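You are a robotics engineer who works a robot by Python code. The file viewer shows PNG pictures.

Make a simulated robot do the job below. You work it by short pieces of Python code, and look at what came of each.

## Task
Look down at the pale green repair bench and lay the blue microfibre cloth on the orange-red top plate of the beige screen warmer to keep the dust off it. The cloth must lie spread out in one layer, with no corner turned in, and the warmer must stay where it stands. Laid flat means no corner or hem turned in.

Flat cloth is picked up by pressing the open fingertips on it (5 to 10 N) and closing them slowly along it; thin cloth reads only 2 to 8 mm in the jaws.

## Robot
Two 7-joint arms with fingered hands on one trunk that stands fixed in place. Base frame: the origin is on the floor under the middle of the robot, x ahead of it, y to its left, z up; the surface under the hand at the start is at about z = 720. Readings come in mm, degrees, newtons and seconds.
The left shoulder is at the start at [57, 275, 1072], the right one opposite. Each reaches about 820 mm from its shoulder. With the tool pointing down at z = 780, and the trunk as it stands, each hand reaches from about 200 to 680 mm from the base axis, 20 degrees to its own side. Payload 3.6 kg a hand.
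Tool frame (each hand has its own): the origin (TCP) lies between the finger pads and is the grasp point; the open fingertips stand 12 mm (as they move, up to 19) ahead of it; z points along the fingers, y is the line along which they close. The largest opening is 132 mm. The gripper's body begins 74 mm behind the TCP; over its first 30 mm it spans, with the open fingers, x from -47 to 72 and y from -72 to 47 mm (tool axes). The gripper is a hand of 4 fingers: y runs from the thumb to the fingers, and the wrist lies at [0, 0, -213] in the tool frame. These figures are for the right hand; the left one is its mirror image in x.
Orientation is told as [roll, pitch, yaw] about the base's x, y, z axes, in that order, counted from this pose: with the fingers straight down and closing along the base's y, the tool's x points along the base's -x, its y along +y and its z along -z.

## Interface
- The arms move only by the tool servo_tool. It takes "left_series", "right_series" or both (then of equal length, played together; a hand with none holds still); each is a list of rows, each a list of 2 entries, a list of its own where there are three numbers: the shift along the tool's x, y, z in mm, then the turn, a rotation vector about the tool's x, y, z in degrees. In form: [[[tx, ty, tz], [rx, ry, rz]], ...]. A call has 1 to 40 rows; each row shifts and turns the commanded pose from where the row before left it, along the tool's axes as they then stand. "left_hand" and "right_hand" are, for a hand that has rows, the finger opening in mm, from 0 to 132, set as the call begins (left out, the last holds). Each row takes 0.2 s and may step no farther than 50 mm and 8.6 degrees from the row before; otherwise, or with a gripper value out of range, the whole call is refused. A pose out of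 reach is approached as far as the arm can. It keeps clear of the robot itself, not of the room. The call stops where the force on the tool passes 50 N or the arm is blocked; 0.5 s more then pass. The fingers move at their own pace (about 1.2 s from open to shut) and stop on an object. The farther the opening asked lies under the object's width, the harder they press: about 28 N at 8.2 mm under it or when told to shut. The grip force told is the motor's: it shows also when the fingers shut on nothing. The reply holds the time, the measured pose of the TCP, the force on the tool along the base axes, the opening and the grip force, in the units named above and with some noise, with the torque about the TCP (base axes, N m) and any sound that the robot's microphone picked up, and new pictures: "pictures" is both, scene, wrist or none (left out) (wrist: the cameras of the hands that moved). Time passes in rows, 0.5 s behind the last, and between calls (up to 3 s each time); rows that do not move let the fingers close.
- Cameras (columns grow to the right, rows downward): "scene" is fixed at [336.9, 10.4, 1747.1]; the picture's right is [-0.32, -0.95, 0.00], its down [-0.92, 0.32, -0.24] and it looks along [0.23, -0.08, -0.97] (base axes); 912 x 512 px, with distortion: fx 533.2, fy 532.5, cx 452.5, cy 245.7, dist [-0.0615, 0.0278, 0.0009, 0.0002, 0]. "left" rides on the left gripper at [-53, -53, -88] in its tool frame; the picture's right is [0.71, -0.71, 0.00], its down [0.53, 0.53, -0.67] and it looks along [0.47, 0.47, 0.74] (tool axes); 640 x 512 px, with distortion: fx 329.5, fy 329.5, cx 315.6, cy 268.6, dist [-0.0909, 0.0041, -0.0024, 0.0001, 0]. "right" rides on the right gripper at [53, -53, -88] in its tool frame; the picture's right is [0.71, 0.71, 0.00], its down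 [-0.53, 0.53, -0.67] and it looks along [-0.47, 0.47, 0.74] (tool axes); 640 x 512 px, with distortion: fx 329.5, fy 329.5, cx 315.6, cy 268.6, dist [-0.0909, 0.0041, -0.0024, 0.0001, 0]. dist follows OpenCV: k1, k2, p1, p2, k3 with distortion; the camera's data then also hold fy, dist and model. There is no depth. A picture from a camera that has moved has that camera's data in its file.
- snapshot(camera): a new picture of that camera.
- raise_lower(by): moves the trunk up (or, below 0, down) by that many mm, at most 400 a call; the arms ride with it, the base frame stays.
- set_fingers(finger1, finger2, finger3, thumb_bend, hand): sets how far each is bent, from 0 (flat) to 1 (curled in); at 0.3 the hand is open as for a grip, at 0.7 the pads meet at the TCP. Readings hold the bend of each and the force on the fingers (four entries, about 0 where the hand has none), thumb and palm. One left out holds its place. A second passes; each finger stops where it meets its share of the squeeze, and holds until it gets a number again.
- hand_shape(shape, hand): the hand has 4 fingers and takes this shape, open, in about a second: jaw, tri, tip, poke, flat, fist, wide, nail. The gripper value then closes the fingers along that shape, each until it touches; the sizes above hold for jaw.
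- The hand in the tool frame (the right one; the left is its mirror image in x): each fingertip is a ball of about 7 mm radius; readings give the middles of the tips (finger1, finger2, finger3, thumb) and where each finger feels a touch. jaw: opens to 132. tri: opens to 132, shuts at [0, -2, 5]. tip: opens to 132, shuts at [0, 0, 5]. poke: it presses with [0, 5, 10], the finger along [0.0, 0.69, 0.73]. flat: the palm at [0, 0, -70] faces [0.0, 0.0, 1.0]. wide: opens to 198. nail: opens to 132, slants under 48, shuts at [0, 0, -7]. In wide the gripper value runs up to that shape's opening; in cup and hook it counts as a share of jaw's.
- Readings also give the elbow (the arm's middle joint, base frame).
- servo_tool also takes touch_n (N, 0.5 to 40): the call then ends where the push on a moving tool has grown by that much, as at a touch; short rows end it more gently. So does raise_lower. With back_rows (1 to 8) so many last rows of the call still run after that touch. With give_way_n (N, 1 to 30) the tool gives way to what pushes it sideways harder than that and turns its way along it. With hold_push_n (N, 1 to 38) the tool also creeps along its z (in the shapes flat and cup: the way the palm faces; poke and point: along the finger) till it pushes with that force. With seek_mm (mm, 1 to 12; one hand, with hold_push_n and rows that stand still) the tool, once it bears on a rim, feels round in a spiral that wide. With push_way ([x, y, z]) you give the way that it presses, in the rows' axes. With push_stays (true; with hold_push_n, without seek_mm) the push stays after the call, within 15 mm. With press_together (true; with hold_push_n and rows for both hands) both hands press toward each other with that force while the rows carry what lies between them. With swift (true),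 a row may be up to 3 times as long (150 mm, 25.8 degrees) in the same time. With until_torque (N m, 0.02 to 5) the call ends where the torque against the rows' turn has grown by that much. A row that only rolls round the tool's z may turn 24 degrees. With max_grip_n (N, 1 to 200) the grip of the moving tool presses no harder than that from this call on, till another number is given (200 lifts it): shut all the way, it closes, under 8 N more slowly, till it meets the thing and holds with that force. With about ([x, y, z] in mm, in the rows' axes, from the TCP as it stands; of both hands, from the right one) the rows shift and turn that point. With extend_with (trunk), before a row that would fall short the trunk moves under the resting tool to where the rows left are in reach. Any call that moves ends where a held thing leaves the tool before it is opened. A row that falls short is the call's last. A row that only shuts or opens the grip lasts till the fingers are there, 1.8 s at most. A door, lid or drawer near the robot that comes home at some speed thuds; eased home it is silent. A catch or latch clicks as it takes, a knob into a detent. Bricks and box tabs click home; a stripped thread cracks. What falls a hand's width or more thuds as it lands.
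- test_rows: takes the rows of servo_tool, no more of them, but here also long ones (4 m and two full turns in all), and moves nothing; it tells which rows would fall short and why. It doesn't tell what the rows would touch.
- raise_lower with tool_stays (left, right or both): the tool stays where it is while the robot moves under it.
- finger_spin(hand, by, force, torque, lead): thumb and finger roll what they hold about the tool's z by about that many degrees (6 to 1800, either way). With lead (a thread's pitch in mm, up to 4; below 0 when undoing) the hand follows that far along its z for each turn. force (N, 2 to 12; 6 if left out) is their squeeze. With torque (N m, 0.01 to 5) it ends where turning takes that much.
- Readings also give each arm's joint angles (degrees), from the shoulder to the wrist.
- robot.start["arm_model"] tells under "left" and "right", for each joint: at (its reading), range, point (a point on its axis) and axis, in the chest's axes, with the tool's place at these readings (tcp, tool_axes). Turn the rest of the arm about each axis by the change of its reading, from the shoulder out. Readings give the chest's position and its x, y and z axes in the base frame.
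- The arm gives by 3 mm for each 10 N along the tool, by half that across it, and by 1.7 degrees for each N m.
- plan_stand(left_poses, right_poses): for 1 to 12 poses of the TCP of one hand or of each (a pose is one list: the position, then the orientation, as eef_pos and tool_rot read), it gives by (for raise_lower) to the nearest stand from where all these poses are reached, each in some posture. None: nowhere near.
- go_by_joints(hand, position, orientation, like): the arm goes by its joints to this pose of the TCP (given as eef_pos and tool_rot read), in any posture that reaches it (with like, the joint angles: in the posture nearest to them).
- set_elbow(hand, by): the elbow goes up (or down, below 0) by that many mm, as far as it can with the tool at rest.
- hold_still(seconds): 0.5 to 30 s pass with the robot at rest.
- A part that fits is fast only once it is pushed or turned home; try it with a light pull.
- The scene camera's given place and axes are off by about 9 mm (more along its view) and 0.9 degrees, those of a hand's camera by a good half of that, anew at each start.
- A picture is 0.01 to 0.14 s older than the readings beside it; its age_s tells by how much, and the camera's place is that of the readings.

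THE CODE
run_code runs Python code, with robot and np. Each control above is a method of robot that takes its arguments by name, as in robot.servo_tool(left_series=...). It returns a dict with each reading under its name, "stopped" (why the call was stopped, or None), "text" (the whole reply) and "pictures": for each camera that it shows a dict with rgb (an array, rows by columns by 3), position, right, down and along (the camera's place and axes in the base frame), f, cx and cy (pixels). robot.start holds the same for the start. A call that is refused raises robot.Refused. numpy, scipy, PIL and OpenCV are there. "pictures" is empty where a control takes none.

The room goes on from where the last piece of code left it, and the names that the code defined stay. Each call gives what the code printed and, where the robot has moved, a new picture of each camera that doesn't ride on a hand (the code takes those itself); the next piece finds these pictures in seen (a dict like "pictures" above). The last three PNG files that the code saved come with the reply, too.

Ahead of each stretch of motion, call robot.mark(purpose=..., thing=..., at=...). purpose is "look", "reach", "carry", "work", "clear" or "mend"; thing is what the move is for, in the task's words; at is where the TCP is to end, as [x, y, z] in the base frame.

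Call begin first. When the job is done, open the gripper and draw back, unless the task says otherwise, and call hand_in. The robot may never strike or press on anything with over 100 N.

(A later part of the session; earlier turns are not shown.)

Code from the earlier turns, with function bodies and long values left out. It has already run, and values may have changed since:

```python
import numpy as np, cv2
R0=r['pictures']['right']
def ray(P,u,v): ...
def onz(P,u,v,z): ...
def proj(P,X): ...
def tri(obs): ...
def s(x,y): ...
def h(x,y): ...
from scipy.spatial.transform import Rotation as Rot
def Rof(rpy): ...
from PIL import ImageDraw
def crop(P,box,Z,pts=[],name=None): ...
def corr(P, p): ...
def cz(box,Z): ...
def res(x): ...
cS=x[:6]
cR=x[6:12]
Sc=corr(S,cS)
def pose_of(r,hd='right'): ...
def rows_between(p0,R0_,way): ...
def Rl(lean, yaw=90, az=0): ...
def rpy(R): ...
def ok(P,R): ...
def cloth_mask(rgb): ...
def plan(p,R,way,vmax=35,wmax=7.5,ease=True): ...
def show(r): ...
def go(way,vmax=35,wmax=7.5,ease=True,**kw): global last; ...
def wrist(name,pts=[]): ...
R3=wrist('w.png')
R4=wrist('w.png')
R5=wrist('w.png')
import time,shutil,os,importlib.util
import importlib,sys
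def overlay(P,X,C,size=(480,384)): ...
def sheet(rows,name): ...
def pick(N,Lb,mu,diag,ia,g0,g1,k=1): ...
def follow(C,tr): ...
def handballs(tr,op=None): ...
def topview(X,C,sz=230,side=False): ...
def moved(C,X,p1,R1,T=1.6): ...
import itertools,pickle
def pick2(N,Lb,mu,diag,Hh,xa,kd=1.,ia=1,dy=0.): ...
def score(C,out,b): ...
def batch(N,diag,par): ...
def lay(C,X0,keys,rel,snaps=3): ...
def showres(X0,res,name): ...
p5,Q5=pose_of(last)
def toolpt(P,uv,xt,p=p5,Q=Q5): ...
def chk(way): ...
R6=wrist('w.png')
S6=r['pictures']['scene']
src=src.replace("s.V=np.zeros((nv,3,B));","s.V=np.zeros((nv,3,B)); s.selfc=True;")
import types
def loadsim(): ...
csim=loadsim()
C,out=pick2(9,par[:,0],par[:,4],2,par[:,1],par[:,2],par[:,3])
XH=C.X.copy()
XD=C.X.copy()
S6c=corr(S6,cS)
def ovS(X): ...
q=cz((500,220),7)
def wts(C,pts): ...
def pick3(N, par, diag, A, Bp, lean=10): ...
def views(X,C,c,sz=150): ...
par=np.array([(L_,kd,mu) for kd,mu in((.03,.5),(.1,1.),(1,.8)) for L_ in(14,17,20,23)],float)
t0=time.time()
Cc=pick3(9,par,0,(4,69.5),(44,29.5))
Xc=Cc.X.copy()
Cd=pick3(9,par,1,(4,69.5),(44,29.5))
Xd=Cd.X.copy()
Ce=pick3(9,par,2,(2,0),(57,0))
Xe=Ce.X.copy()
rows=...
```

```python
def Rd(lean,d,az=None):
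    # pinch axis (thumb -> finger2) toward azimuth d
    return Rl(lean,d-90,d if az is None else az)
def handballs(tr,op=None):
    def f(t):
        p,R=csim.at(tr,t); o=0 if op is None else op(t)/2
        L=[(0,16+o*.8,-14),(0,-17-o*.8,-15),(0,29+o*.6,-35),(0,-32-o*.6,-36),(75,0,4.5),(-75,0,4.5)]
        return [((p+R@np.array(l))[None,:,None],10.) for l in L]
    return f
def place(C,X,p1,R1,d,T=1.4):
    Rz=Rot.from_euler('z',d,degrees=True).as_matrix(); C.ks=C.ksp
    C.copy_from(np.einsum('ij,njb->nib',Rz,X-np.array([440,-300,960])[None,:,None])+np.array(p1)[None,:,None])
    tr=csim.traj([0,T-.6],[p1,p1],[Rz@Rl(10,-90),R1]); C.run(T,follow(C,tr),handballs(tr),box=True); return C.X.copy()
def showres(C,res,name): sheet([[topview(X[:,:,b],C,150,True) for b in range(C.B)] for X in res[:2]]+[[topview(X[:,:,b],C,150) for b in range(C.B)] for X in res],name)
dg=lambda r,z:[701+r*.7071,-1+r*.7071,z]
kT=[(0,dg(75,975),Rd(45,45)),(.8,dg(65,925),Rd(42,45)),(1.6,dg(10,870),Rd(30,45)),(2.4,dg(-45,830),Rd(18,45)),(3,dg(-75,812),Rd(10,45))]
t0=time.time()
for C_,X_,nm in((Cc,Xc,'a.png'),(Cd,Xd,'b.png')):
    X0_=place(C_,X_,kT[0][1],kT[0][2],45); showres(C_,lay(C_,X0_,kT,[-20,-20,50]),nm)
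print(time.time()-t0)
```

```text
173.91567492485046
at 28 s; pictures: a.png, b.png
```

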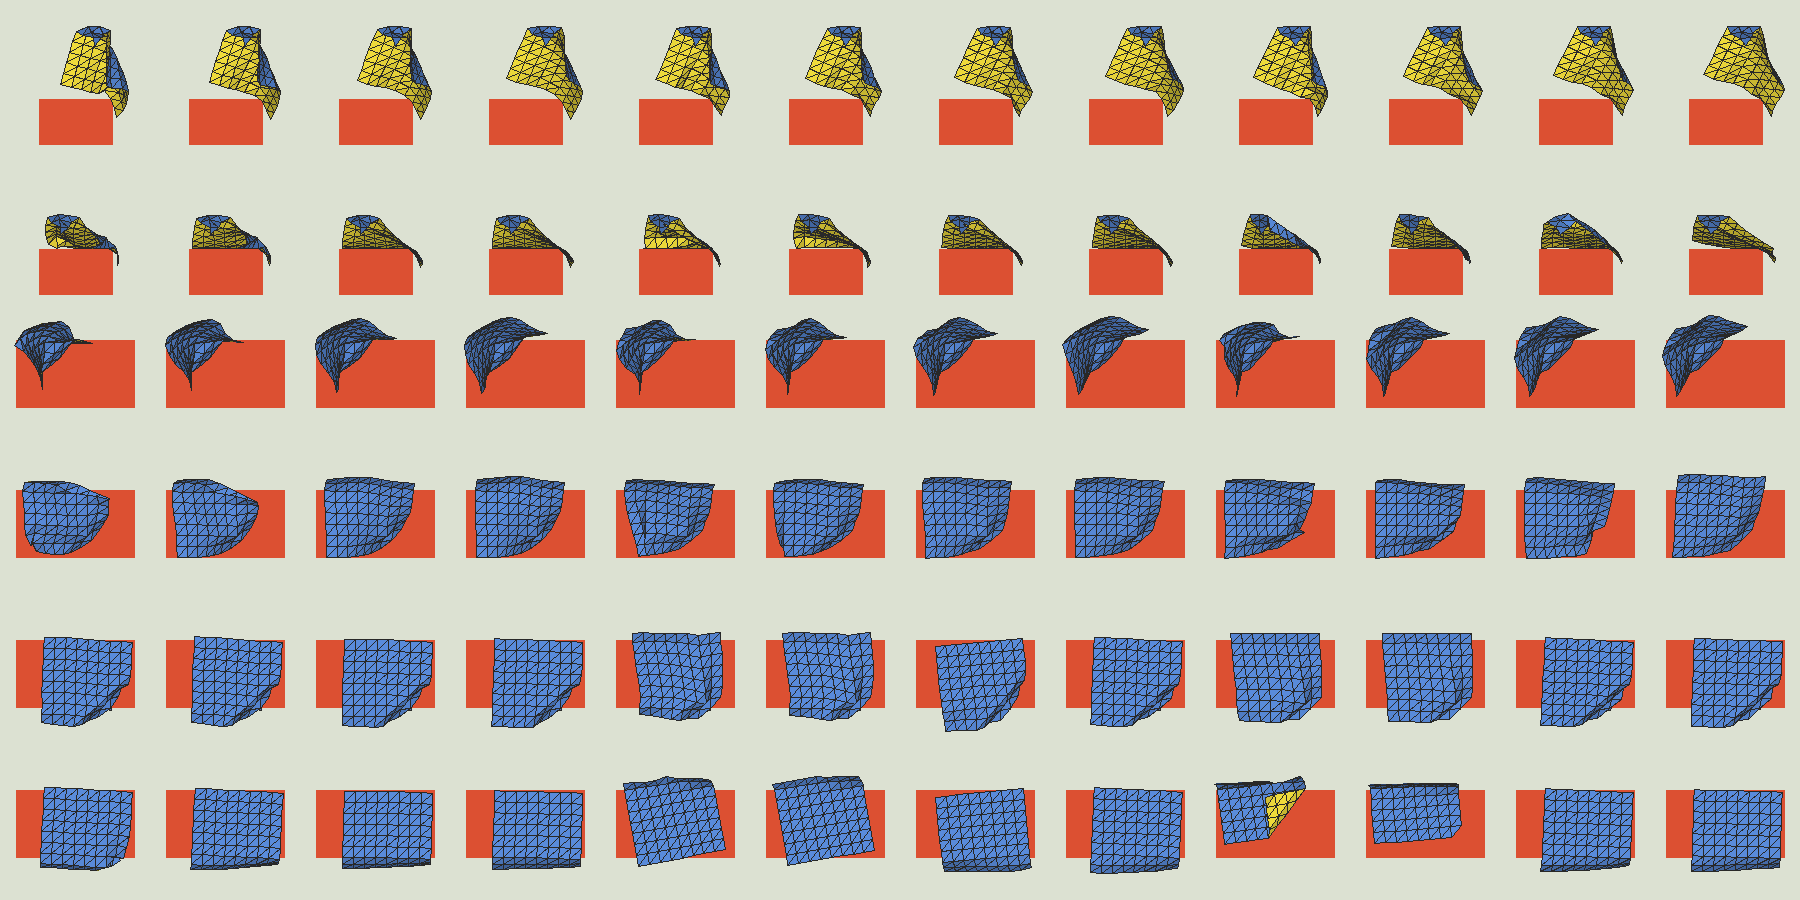

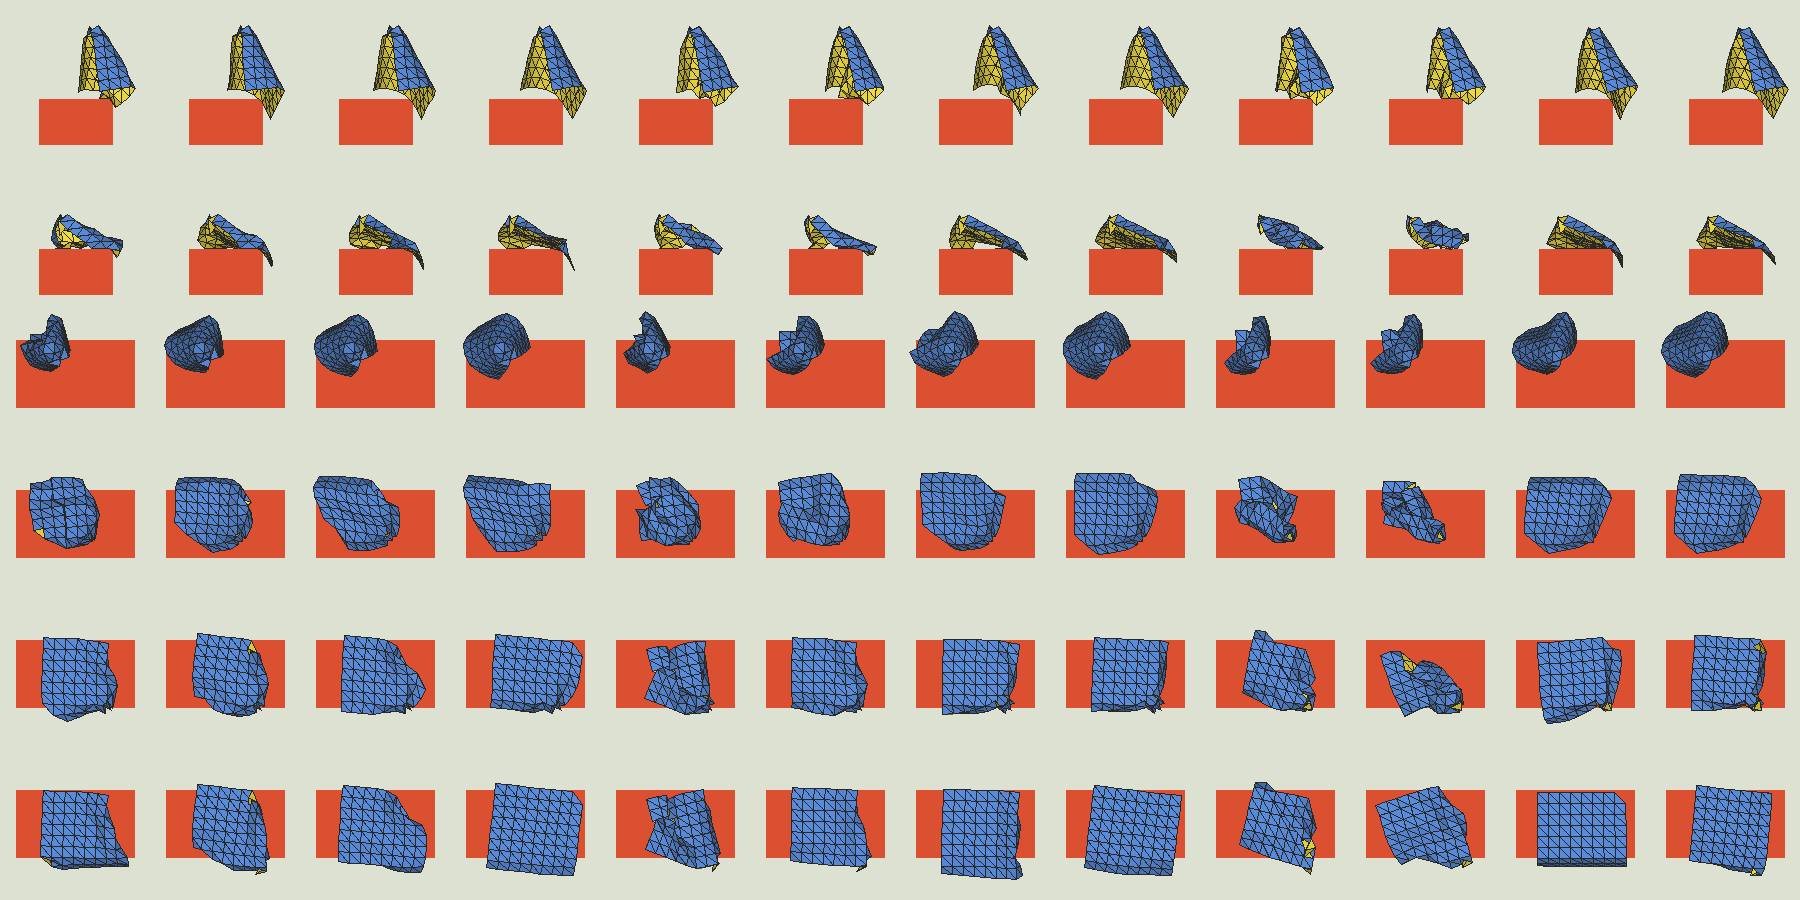

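```python
kV=[(0,dg(80,975),Rd(45,225,45)),(.8,dg(70,925),Rd(42,225,45)),(1.6,dg(10,870),Rd(28,225,45)),(2.4,dg(-45,830),Rd(14,225,45)),(3,dg(-70,815),Rd(8,225,45))]
kU=[(0,dg(-125,930),Rd(10,45)),(.8,dg(-70,890),Rd(15,45)),(1.6,dg(0,862),Rd(30,45)),(2.6,dg(70,840),Rd(48,45))]
t0=time.time()
X0_=place(Cd,Xd,kV[0][1],kV[0][2],225); showres(Cd,lay(Cd,X0_,kV,[-30,-30,50]),'a.png')
X0_=place(Cd,Xd,kU[0][1],kU[0][2],45,.9); showres(Cd,lay(Cd,X0_,kU,[0,0,60]),'b.png')
X0_=place(Cc,Xc,kV[0][1],kV[0][2],225); showres(Cc,lay(Cc,X0_,kV,[-30,-30,50]),'c.png')
print(time.time()-t0)
```

```text
259.556471824646
at 28 s; pictures: a.png, b.png, c.png
```

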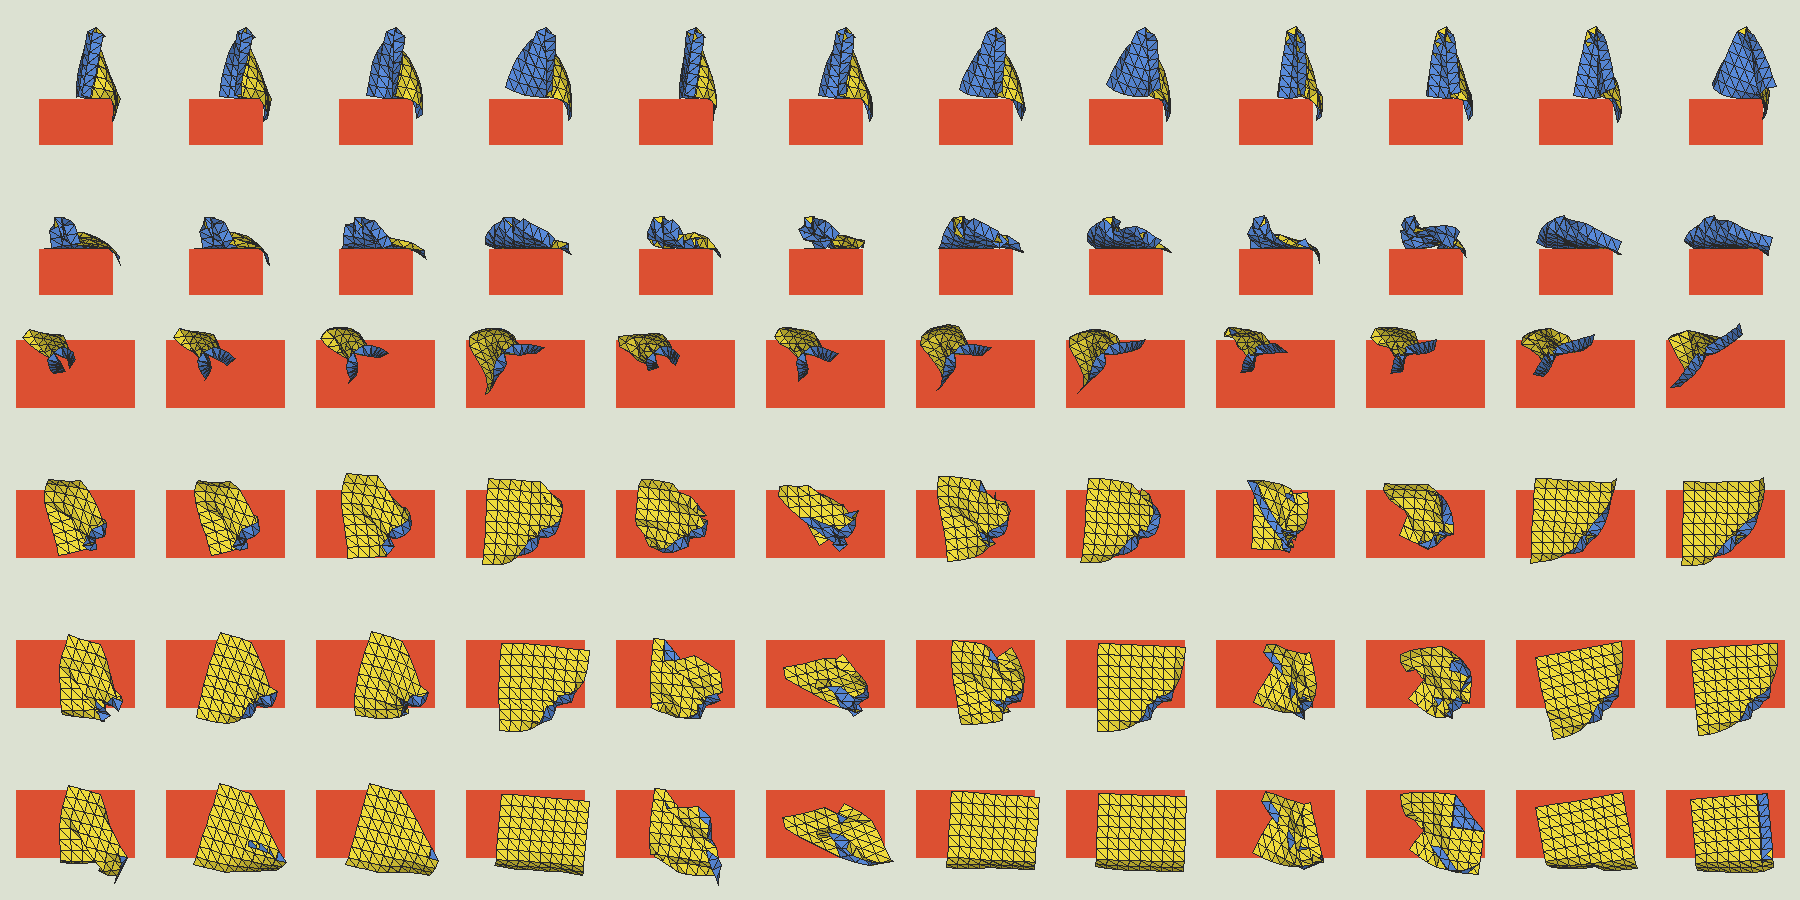

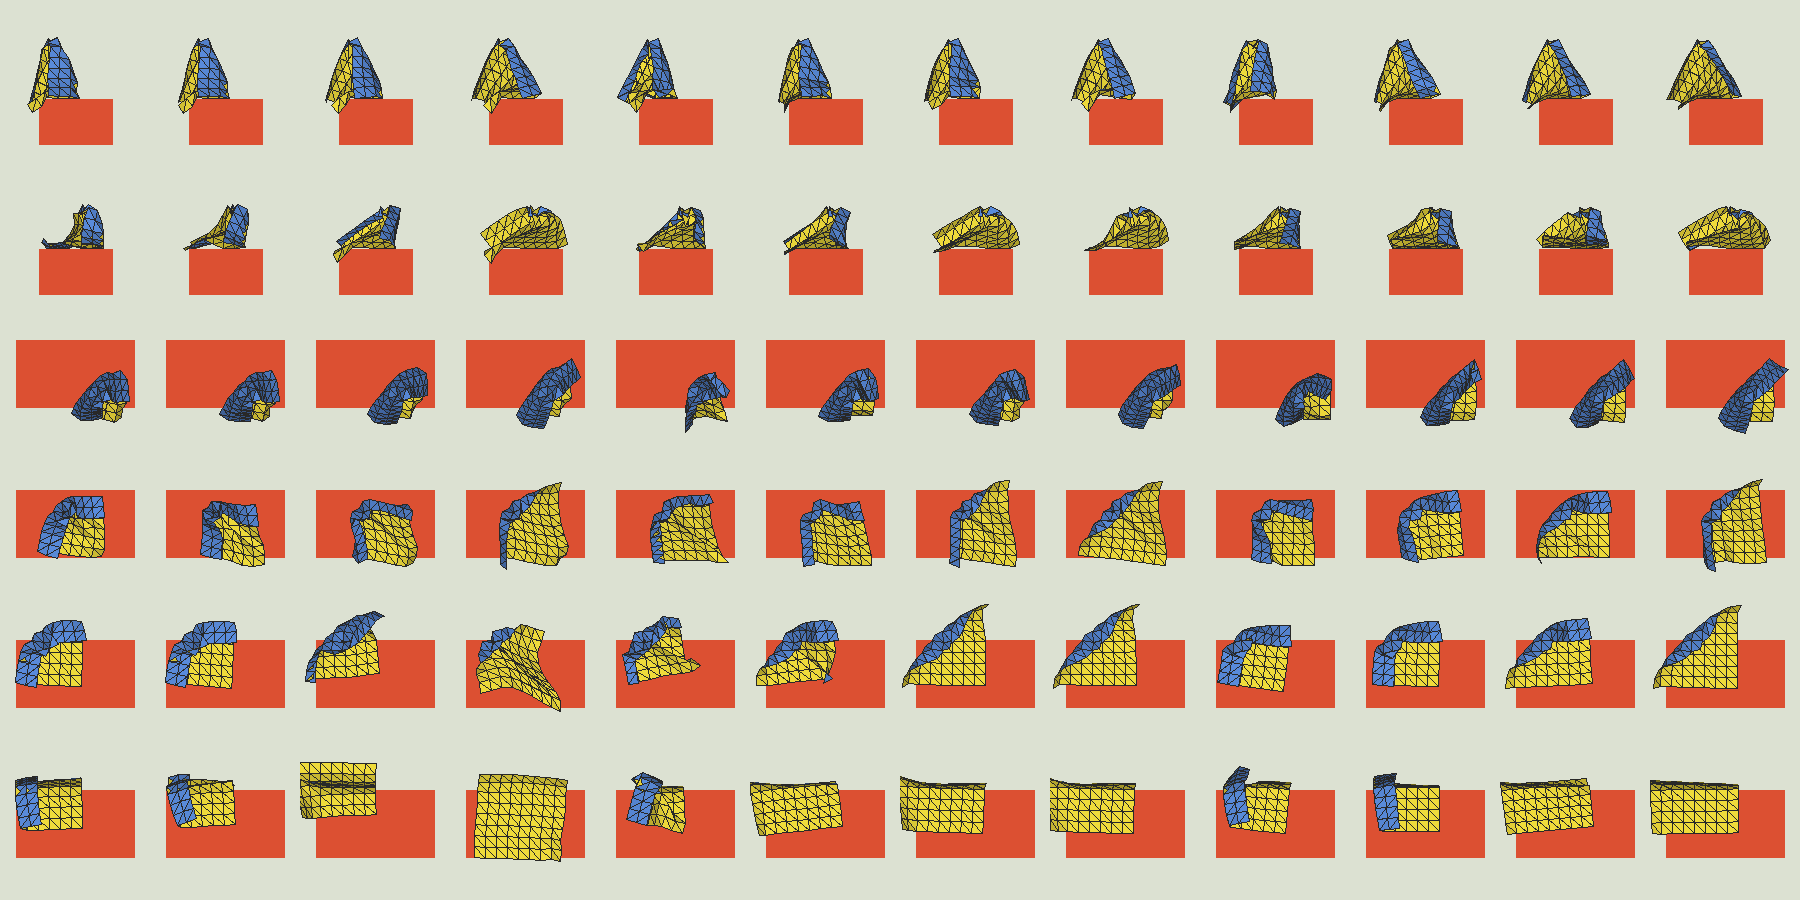

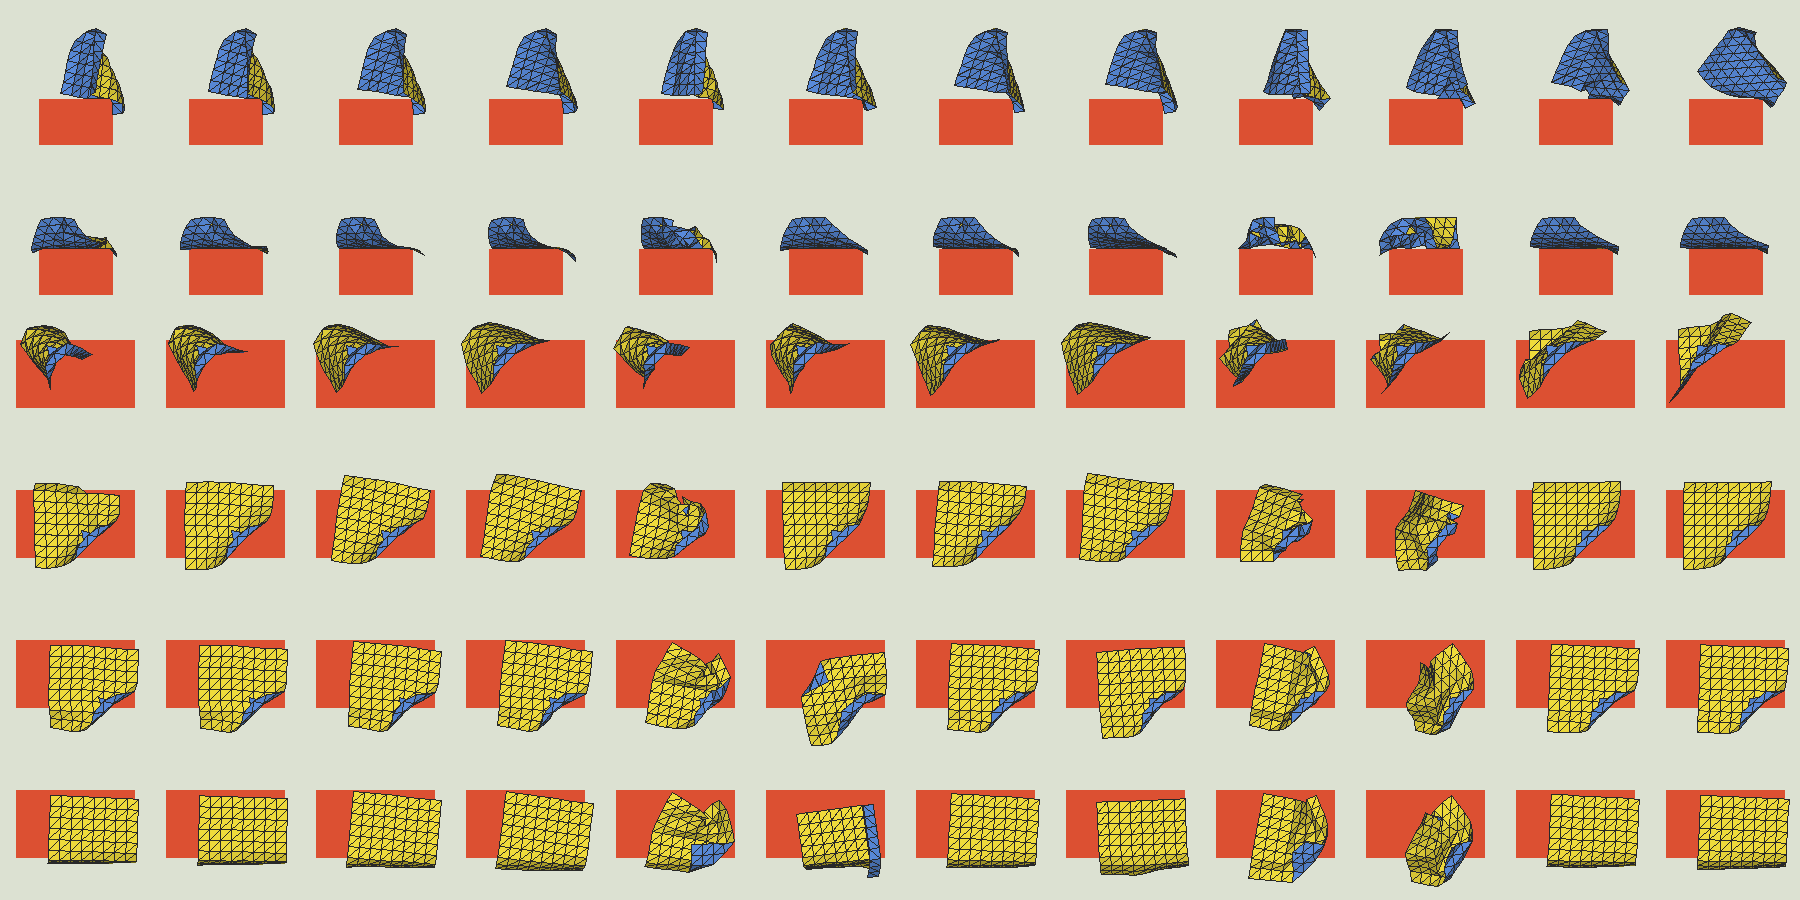

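```python
src=open('csim.py').read()
src=src.replace("lo=np.array([643.,-103,600])","lo=np.array([648.,-98,600])").replace("hi=np.array([760.,101,793])","hi=np.array([755.,96,788])").replace("pb=3-dd","pb=8-dd")
open('csim.py','w').write(src); csim=loadsim()
for C_ in (Cc,Cd,Ce): C_.__class__=csim.Cloth
kU2=[(0,dg(-120,960),Rd(15,225,45)),(.8,dg(-85,905),Rd(20,225,45)),(1.6,dg(-20,858),Rd(30,225,45)),(2.6,dg(48,818),Rd(45,225,45))]
t0=time.time()
for C_,X_,nm in((Cc,Xc,'a.png'),(Cd,Xd,'b.png')):
    X0_=place(C_,X_,kU2[0][1],kU2[0][2],225); showres(C_,lay(C_,X0_,kU2,[25,25,50]),nm)
print(time.time()-t0)
```

```text
169.3232877254486
at 28 s; pictures: a.png, b.png
```

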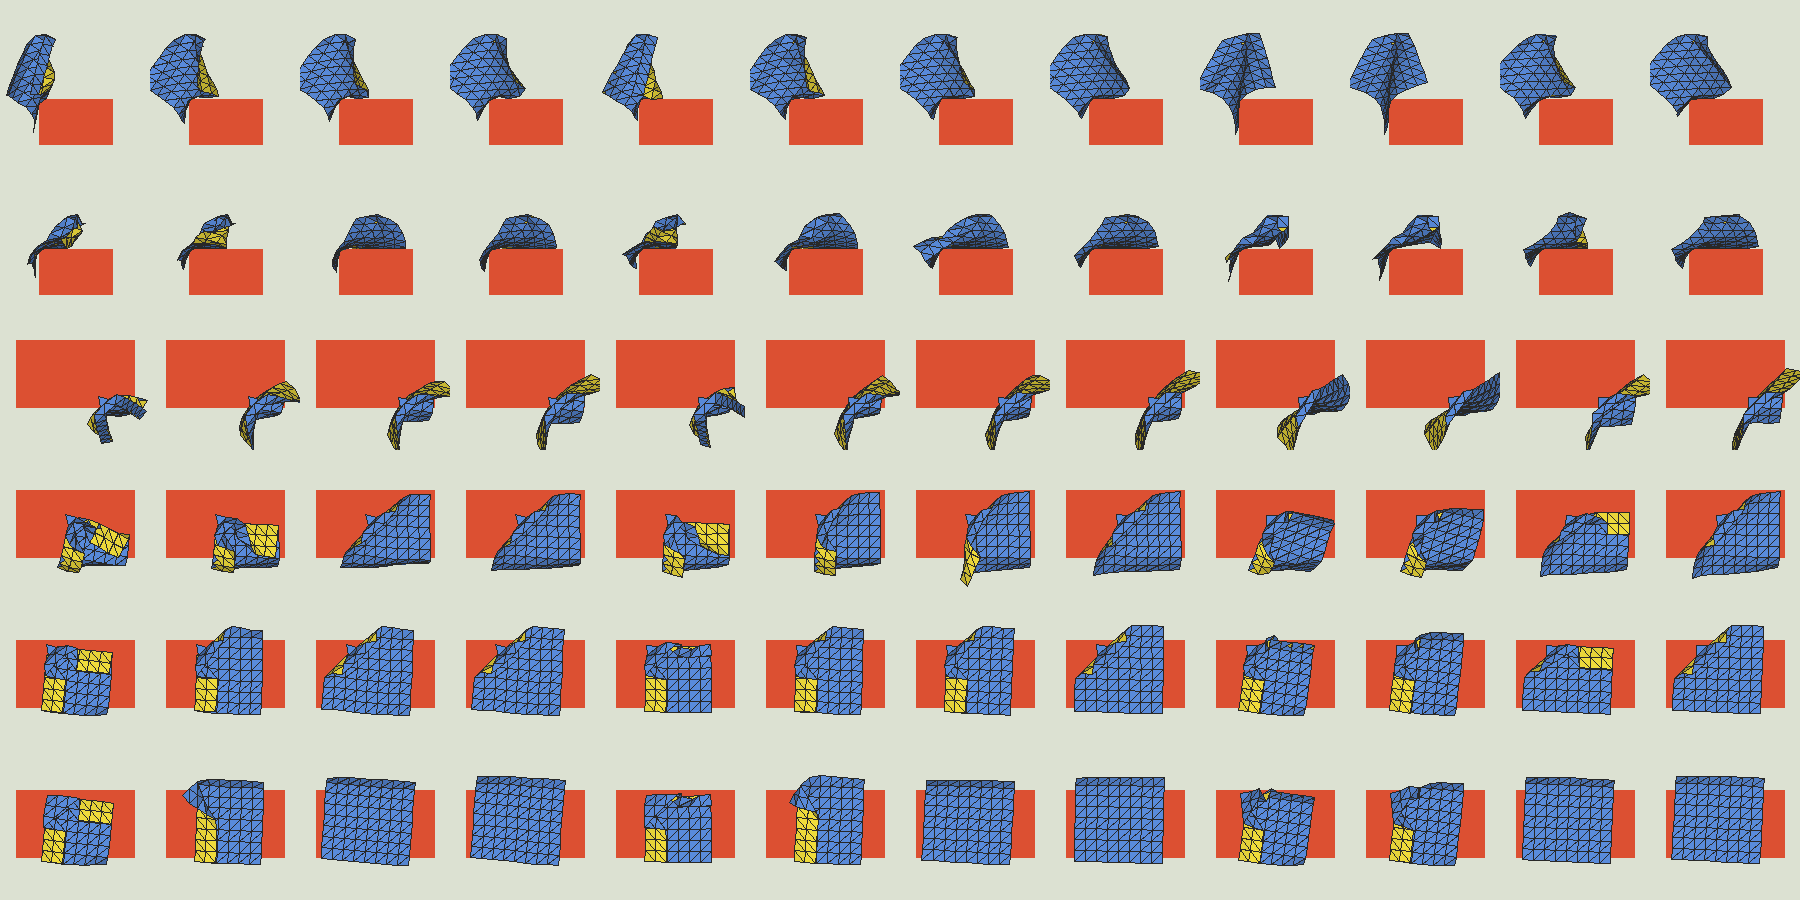

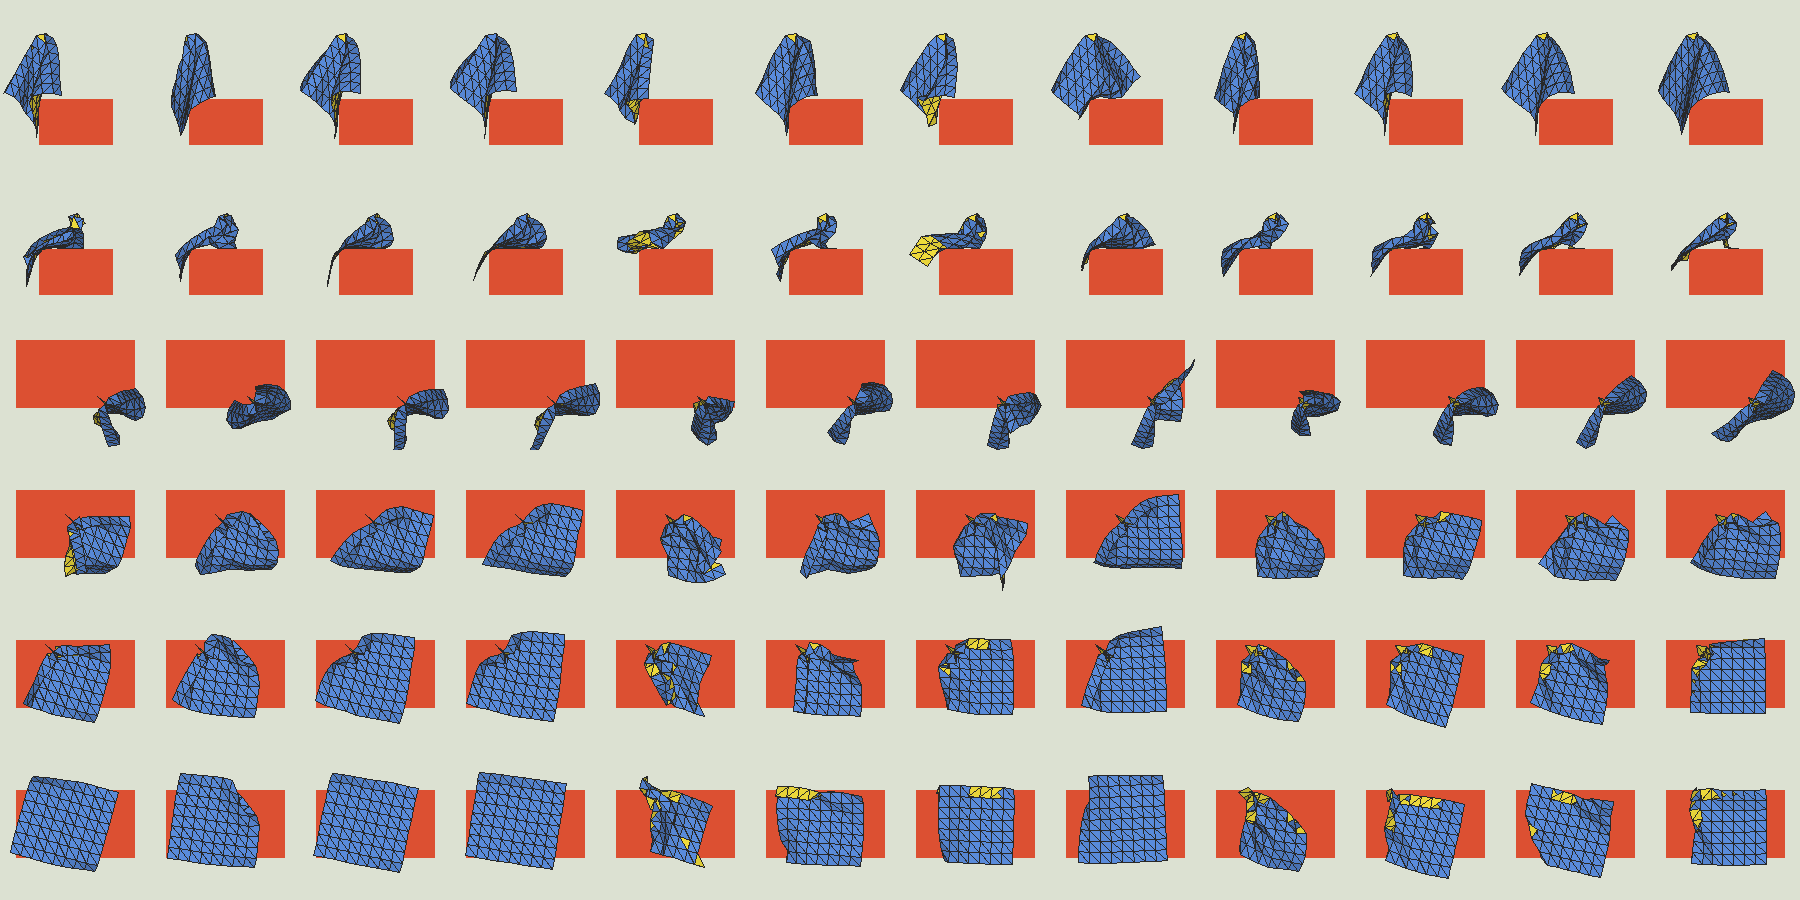

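```python
src=open('csim.py').read()
src=src.replace("def traj(","""_C0=Cloth
class Cloth(_C0):
    def __init__(s,N,Lb,mu,diag=0,L=147.,ks=1.5e6):
        if diag<3: return _C0.__init__(s,N,Lb,mu,diag,L,ks)
        _C0.__init__(s,N,Lb,mu,0,L,ks); o=_C0(N,Lb,mu,1,L,ks)
        s.K=(s.K+o.K)/2; k=o.l0[:,0]>s.h*1.2
        s.E=np.r_[s.E,o.E[k]]; s.D=sp.vstack([s.D,o.D[k]]).tocsr(); s.Dt=s.D.T.tocsr(); s.l0=np.r_[s.l0,o.l0[k]]
def traj(""").replace("dt=3e-4","dt=4e-4")
open('csim.py','w').write(src); csim=loadsim()
fits=[]
par=list(itertools.product((15,18,22,26),(4,11),(340,),(.005,.02,.08)))
t0=time.time()
for N in (9,11): batch(N,3,par)
print(time.time()-t0)
fits=[f for f in fits if np.isfinite(f[0])]; fits.sort(key=lambda f:f[0])
for f in fits[:12]: print(round(f[0],1),*f[1:5])
sheet([[overlay(P,f[6][i][:,:,f[7]],f[5],(360,288)) for f in fits[:5]] for i,P in enumerate((R3,R4,R5))],'a.png')
```

```text
97.7112512588501
101.5 11 3 [ 15.    11.   340.     0.02] [21.68 15.13 58.97  0.77]
106.6 11 3 [ 18.    11.   340.     0.02] [22.13 17.36 61.25  0.76]
123.9 11 3 [ 18.     11.    340.      0.005] [35.61 23.3  60.78  0.78]
124.5 11 3 [ 22.     4.   340.     0.02] [21.97 23.1  75.09  0.73]
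125.1 11 3 [ 22.      4.    340.      0.005] [34.01 28.44 56.63  0.77]
134.8 11 3 [ 18.     4.   340.     0.02] [21.39 20.32 60.32  0.49]
138.3 9 3 [ 15.     11.    340.      0.005] [34.49 27.11 72.02  0.74]
141.0 9 3 [ 22.     11.    340.      0.005] [34.45 27.74 60.21  0.63]
145.1 11 3 [ 22.     11.    340.      0.005] [35.68 25.72 67.14  0.63]
145.8 11 3 [ 18.      4.    340.      0.005] [33.96 27.55 52.5   0.52]
145.8 11 3 [ 22.    11.   340.     0.02] [22.92 28.24 70.33  0.55]
146.5 9 3 [ 26.      4.    340.      0.005] [32.69 25.36 76.7   0.65]
at 28 s; pictures: a.png
```

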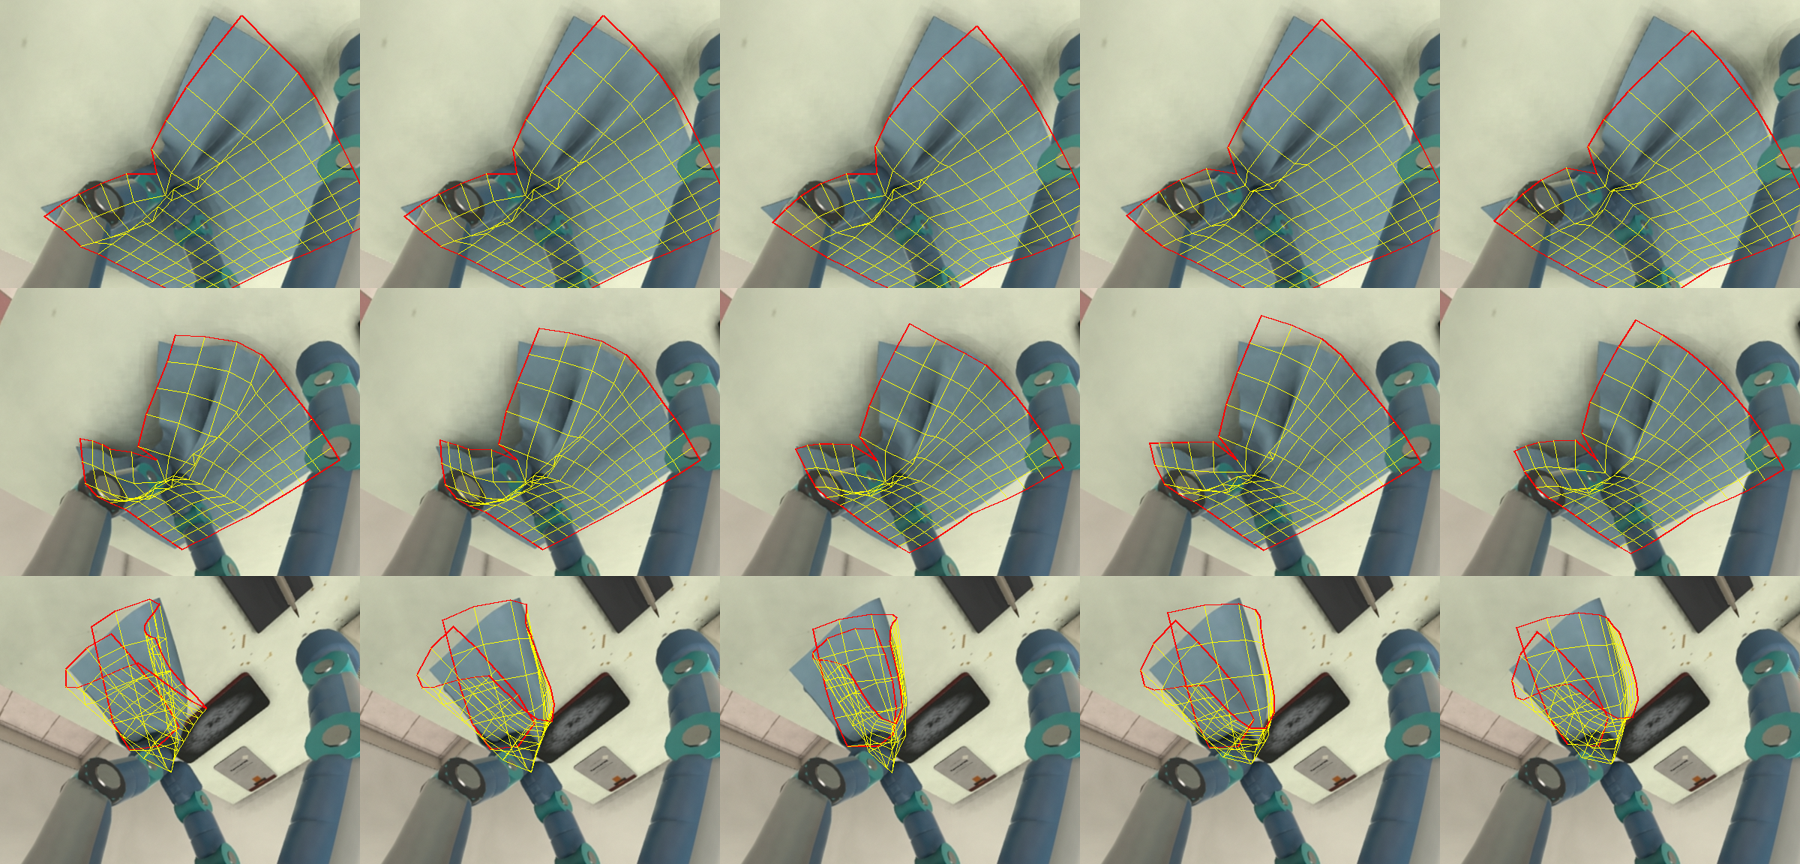

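```python
par=np.array([(L_,kd,mu) for kd,mu in((.02,.5),(.02,1.),(.06,.75)) for L_ in(13,15,18,21)],float)
t0=time.time()
Cf=pick3(11,par,3,(4,69.5),(44,29.5),lean=10); Xf=Cf.X.copy()
X0_=place(Cf,Xf,kT[0][1],kT[0][2],45); r_=lay(Cf,X0_,kT,[-20,-20,50]); showres(Cf,r_,'a.png')
kU2=[(0,dg(-110,975),Rd(3,225,45)),(.8,dg(-85,920),Rd(8,225,45)),(1.6,dg(-30,868),Rd(22,225,45)),(2.6,dg(48,818),Rd(45,225,45))]
X0_=place(Cf,Xf,kU2[0][1],kU2[0][2],225); r_=lay(Cf,X0_,kU2,[25,25,50]); showres(Cf,r_,'b.png')
print(time.time()-t0)
```

```text
218.51489448547363
at 28 s; pictures: a.png, b.png
```

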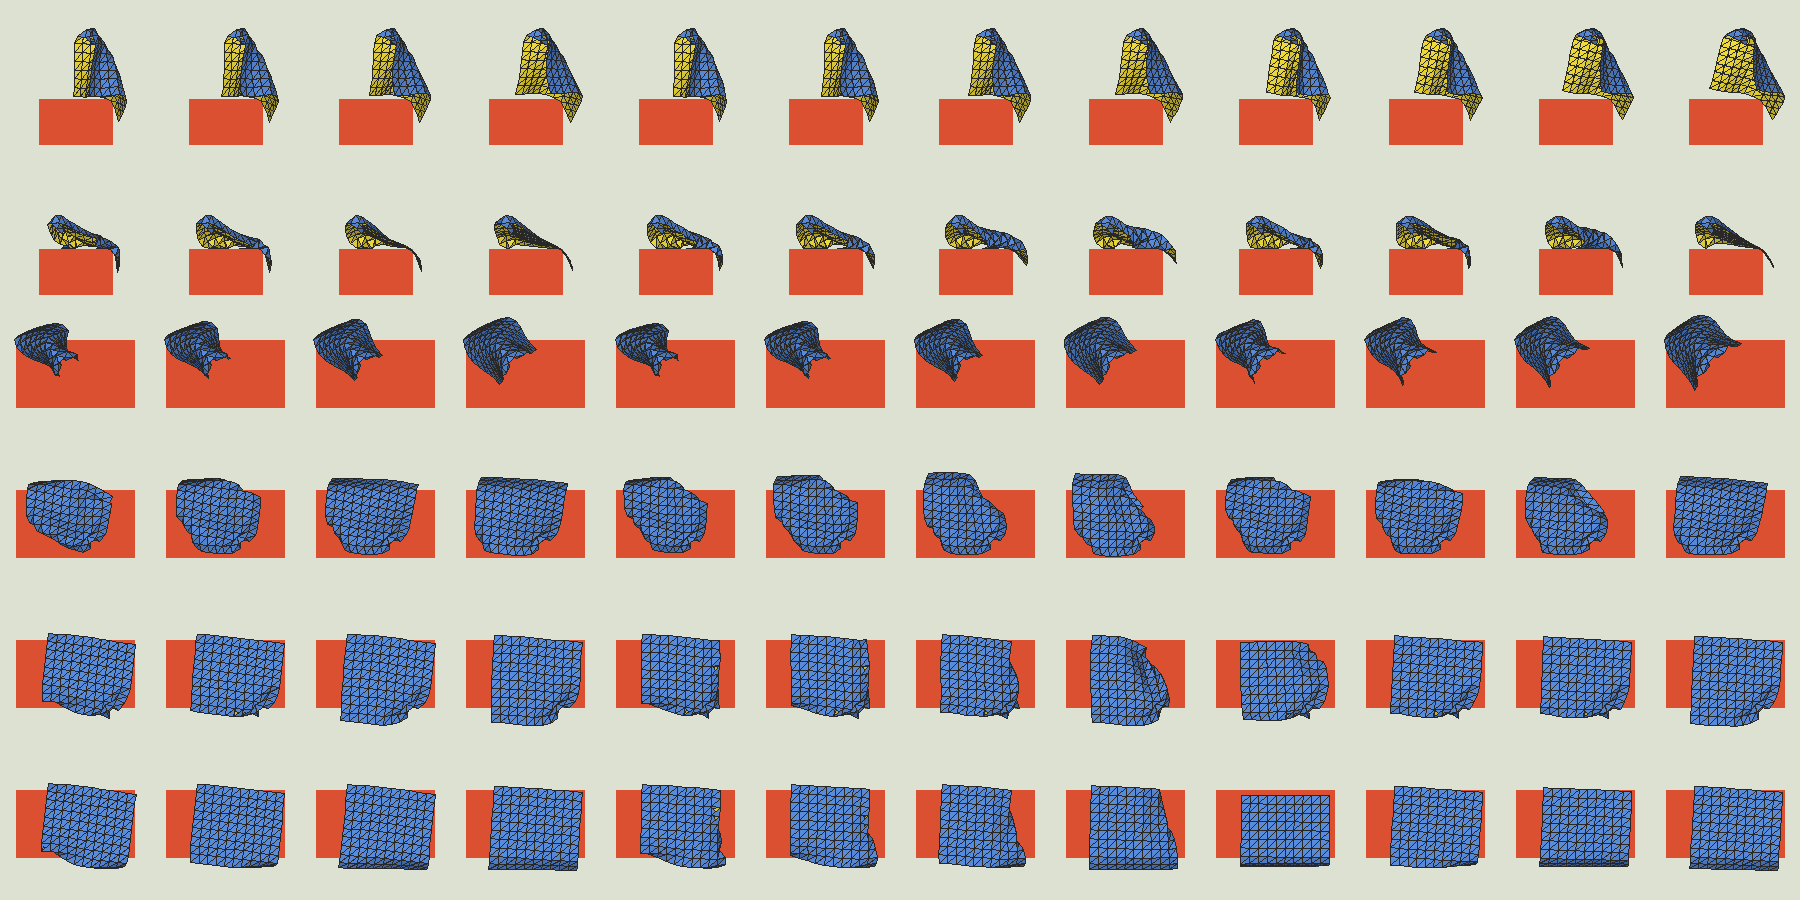

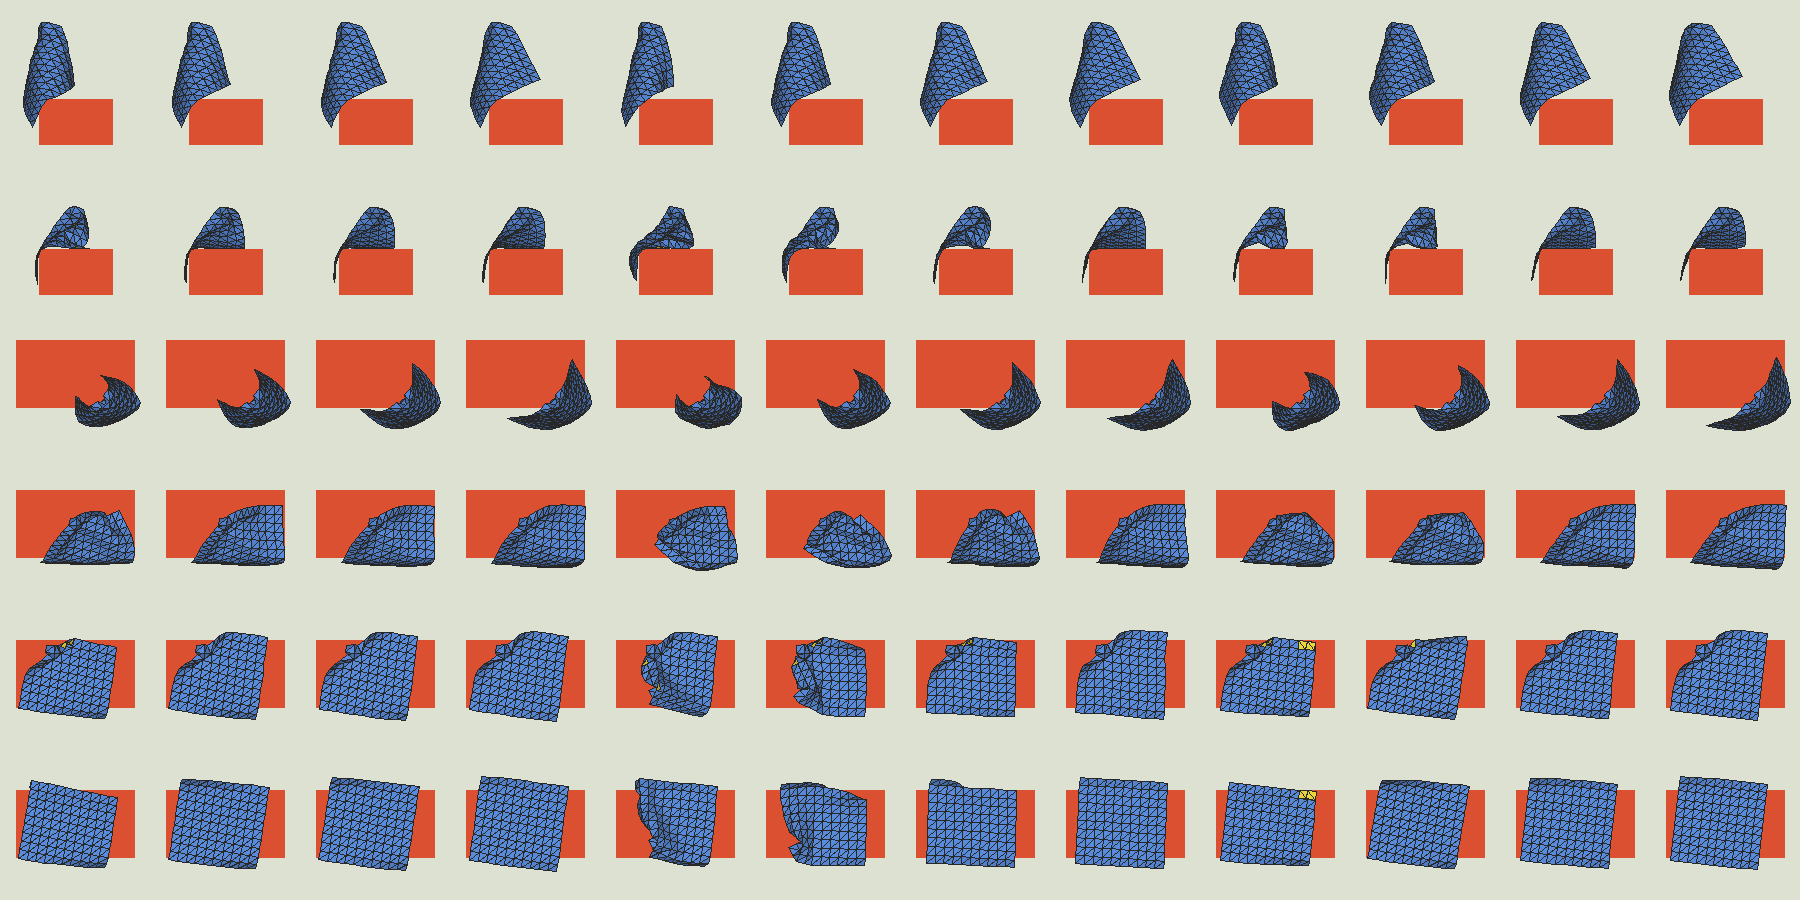

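```python
R0c=corr(R0,cR)
for n,a_,b_ in (('tip',(719,515),(750,378)),('collar',(758,627),(843,303)),('grip',(803,745),(940,222)),('cable',(861,897),(1068,130))):
    print(n,tri([(Sc,*s(*a_)),(R0c,*h(*b_))]))
print('stand FR from R6',onz(R6,*h(890,152),725).round(0),'FL',onz(R6,*h(1035,25),725).round(0))
print('plate NR from R6',onz(R6,*h(1222,222),795).round(0),'FR',onz(R6,*h(1243,360),795).round(0))
def chk(way): return robot.test_rows(right_series=rows_between(p5,Q5,way))['text'].split('\n')[0]
for nm,dA,dF in(('A',-47,-135),('B',133,45)):
    way=[([400,-260,820],Rd(0,(dA-1)/2)),([378,-246,760],Rd(0,dA)),([378,-246,733],Rd(0,dA)),([390,-260,900],Rd(0,dA)),([500,-200,980],Rd(4,(dA+dF)/2,45)),(dg(-110,975),Rd(10,dF,45)),(dg(-85,920),Rd(12,dF,45)),(dg(-30,868),Rd(24,dF,45)),(dg(10,840),Rd(36,dF,45)),(dg(48,818),Rd(47,dF,45)),(dg(65,850),Rd(55,dF,45))]
    print(nm,chk(way))
```

```text
tip (array([ 551.3, -150.7,  757.3]), [3.1, 3.1])
collar (array([ 491.1, -149.2,  754.9]), [1.0, 1.0])
grip (array([ 431.3, -149.9,  754.2]), [2.4, 2.4])
cable (array([ 360.1, -148.5,  758.1]), [0.0, 0.0])
stand FR from R6 [ 561. -189.  725.] FL [ 561. -119.  725.]
plate NR from R6 [ 644. -104.  795.] FR [ 755. -103.  795.]
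A right hand would fall short: row 10, 11 (row 10: the arm is stretched; short by 16.0 mm and 4.0 degrees; the last pose is in reach with the trunk moved by -50.0 mm; with extend_with the robot looks for a place from which the rows are in reach)
B right hand would fall short: row 10, 11 (row 10: the arm is stretched; short by 14.0 mm and 3.0 degrees; the last pose is in reach with the trunk moved by -50.0 mm; with extend_with the robot looks for a place from which the rows are in reach)
at 28 s; pictures: scene
```

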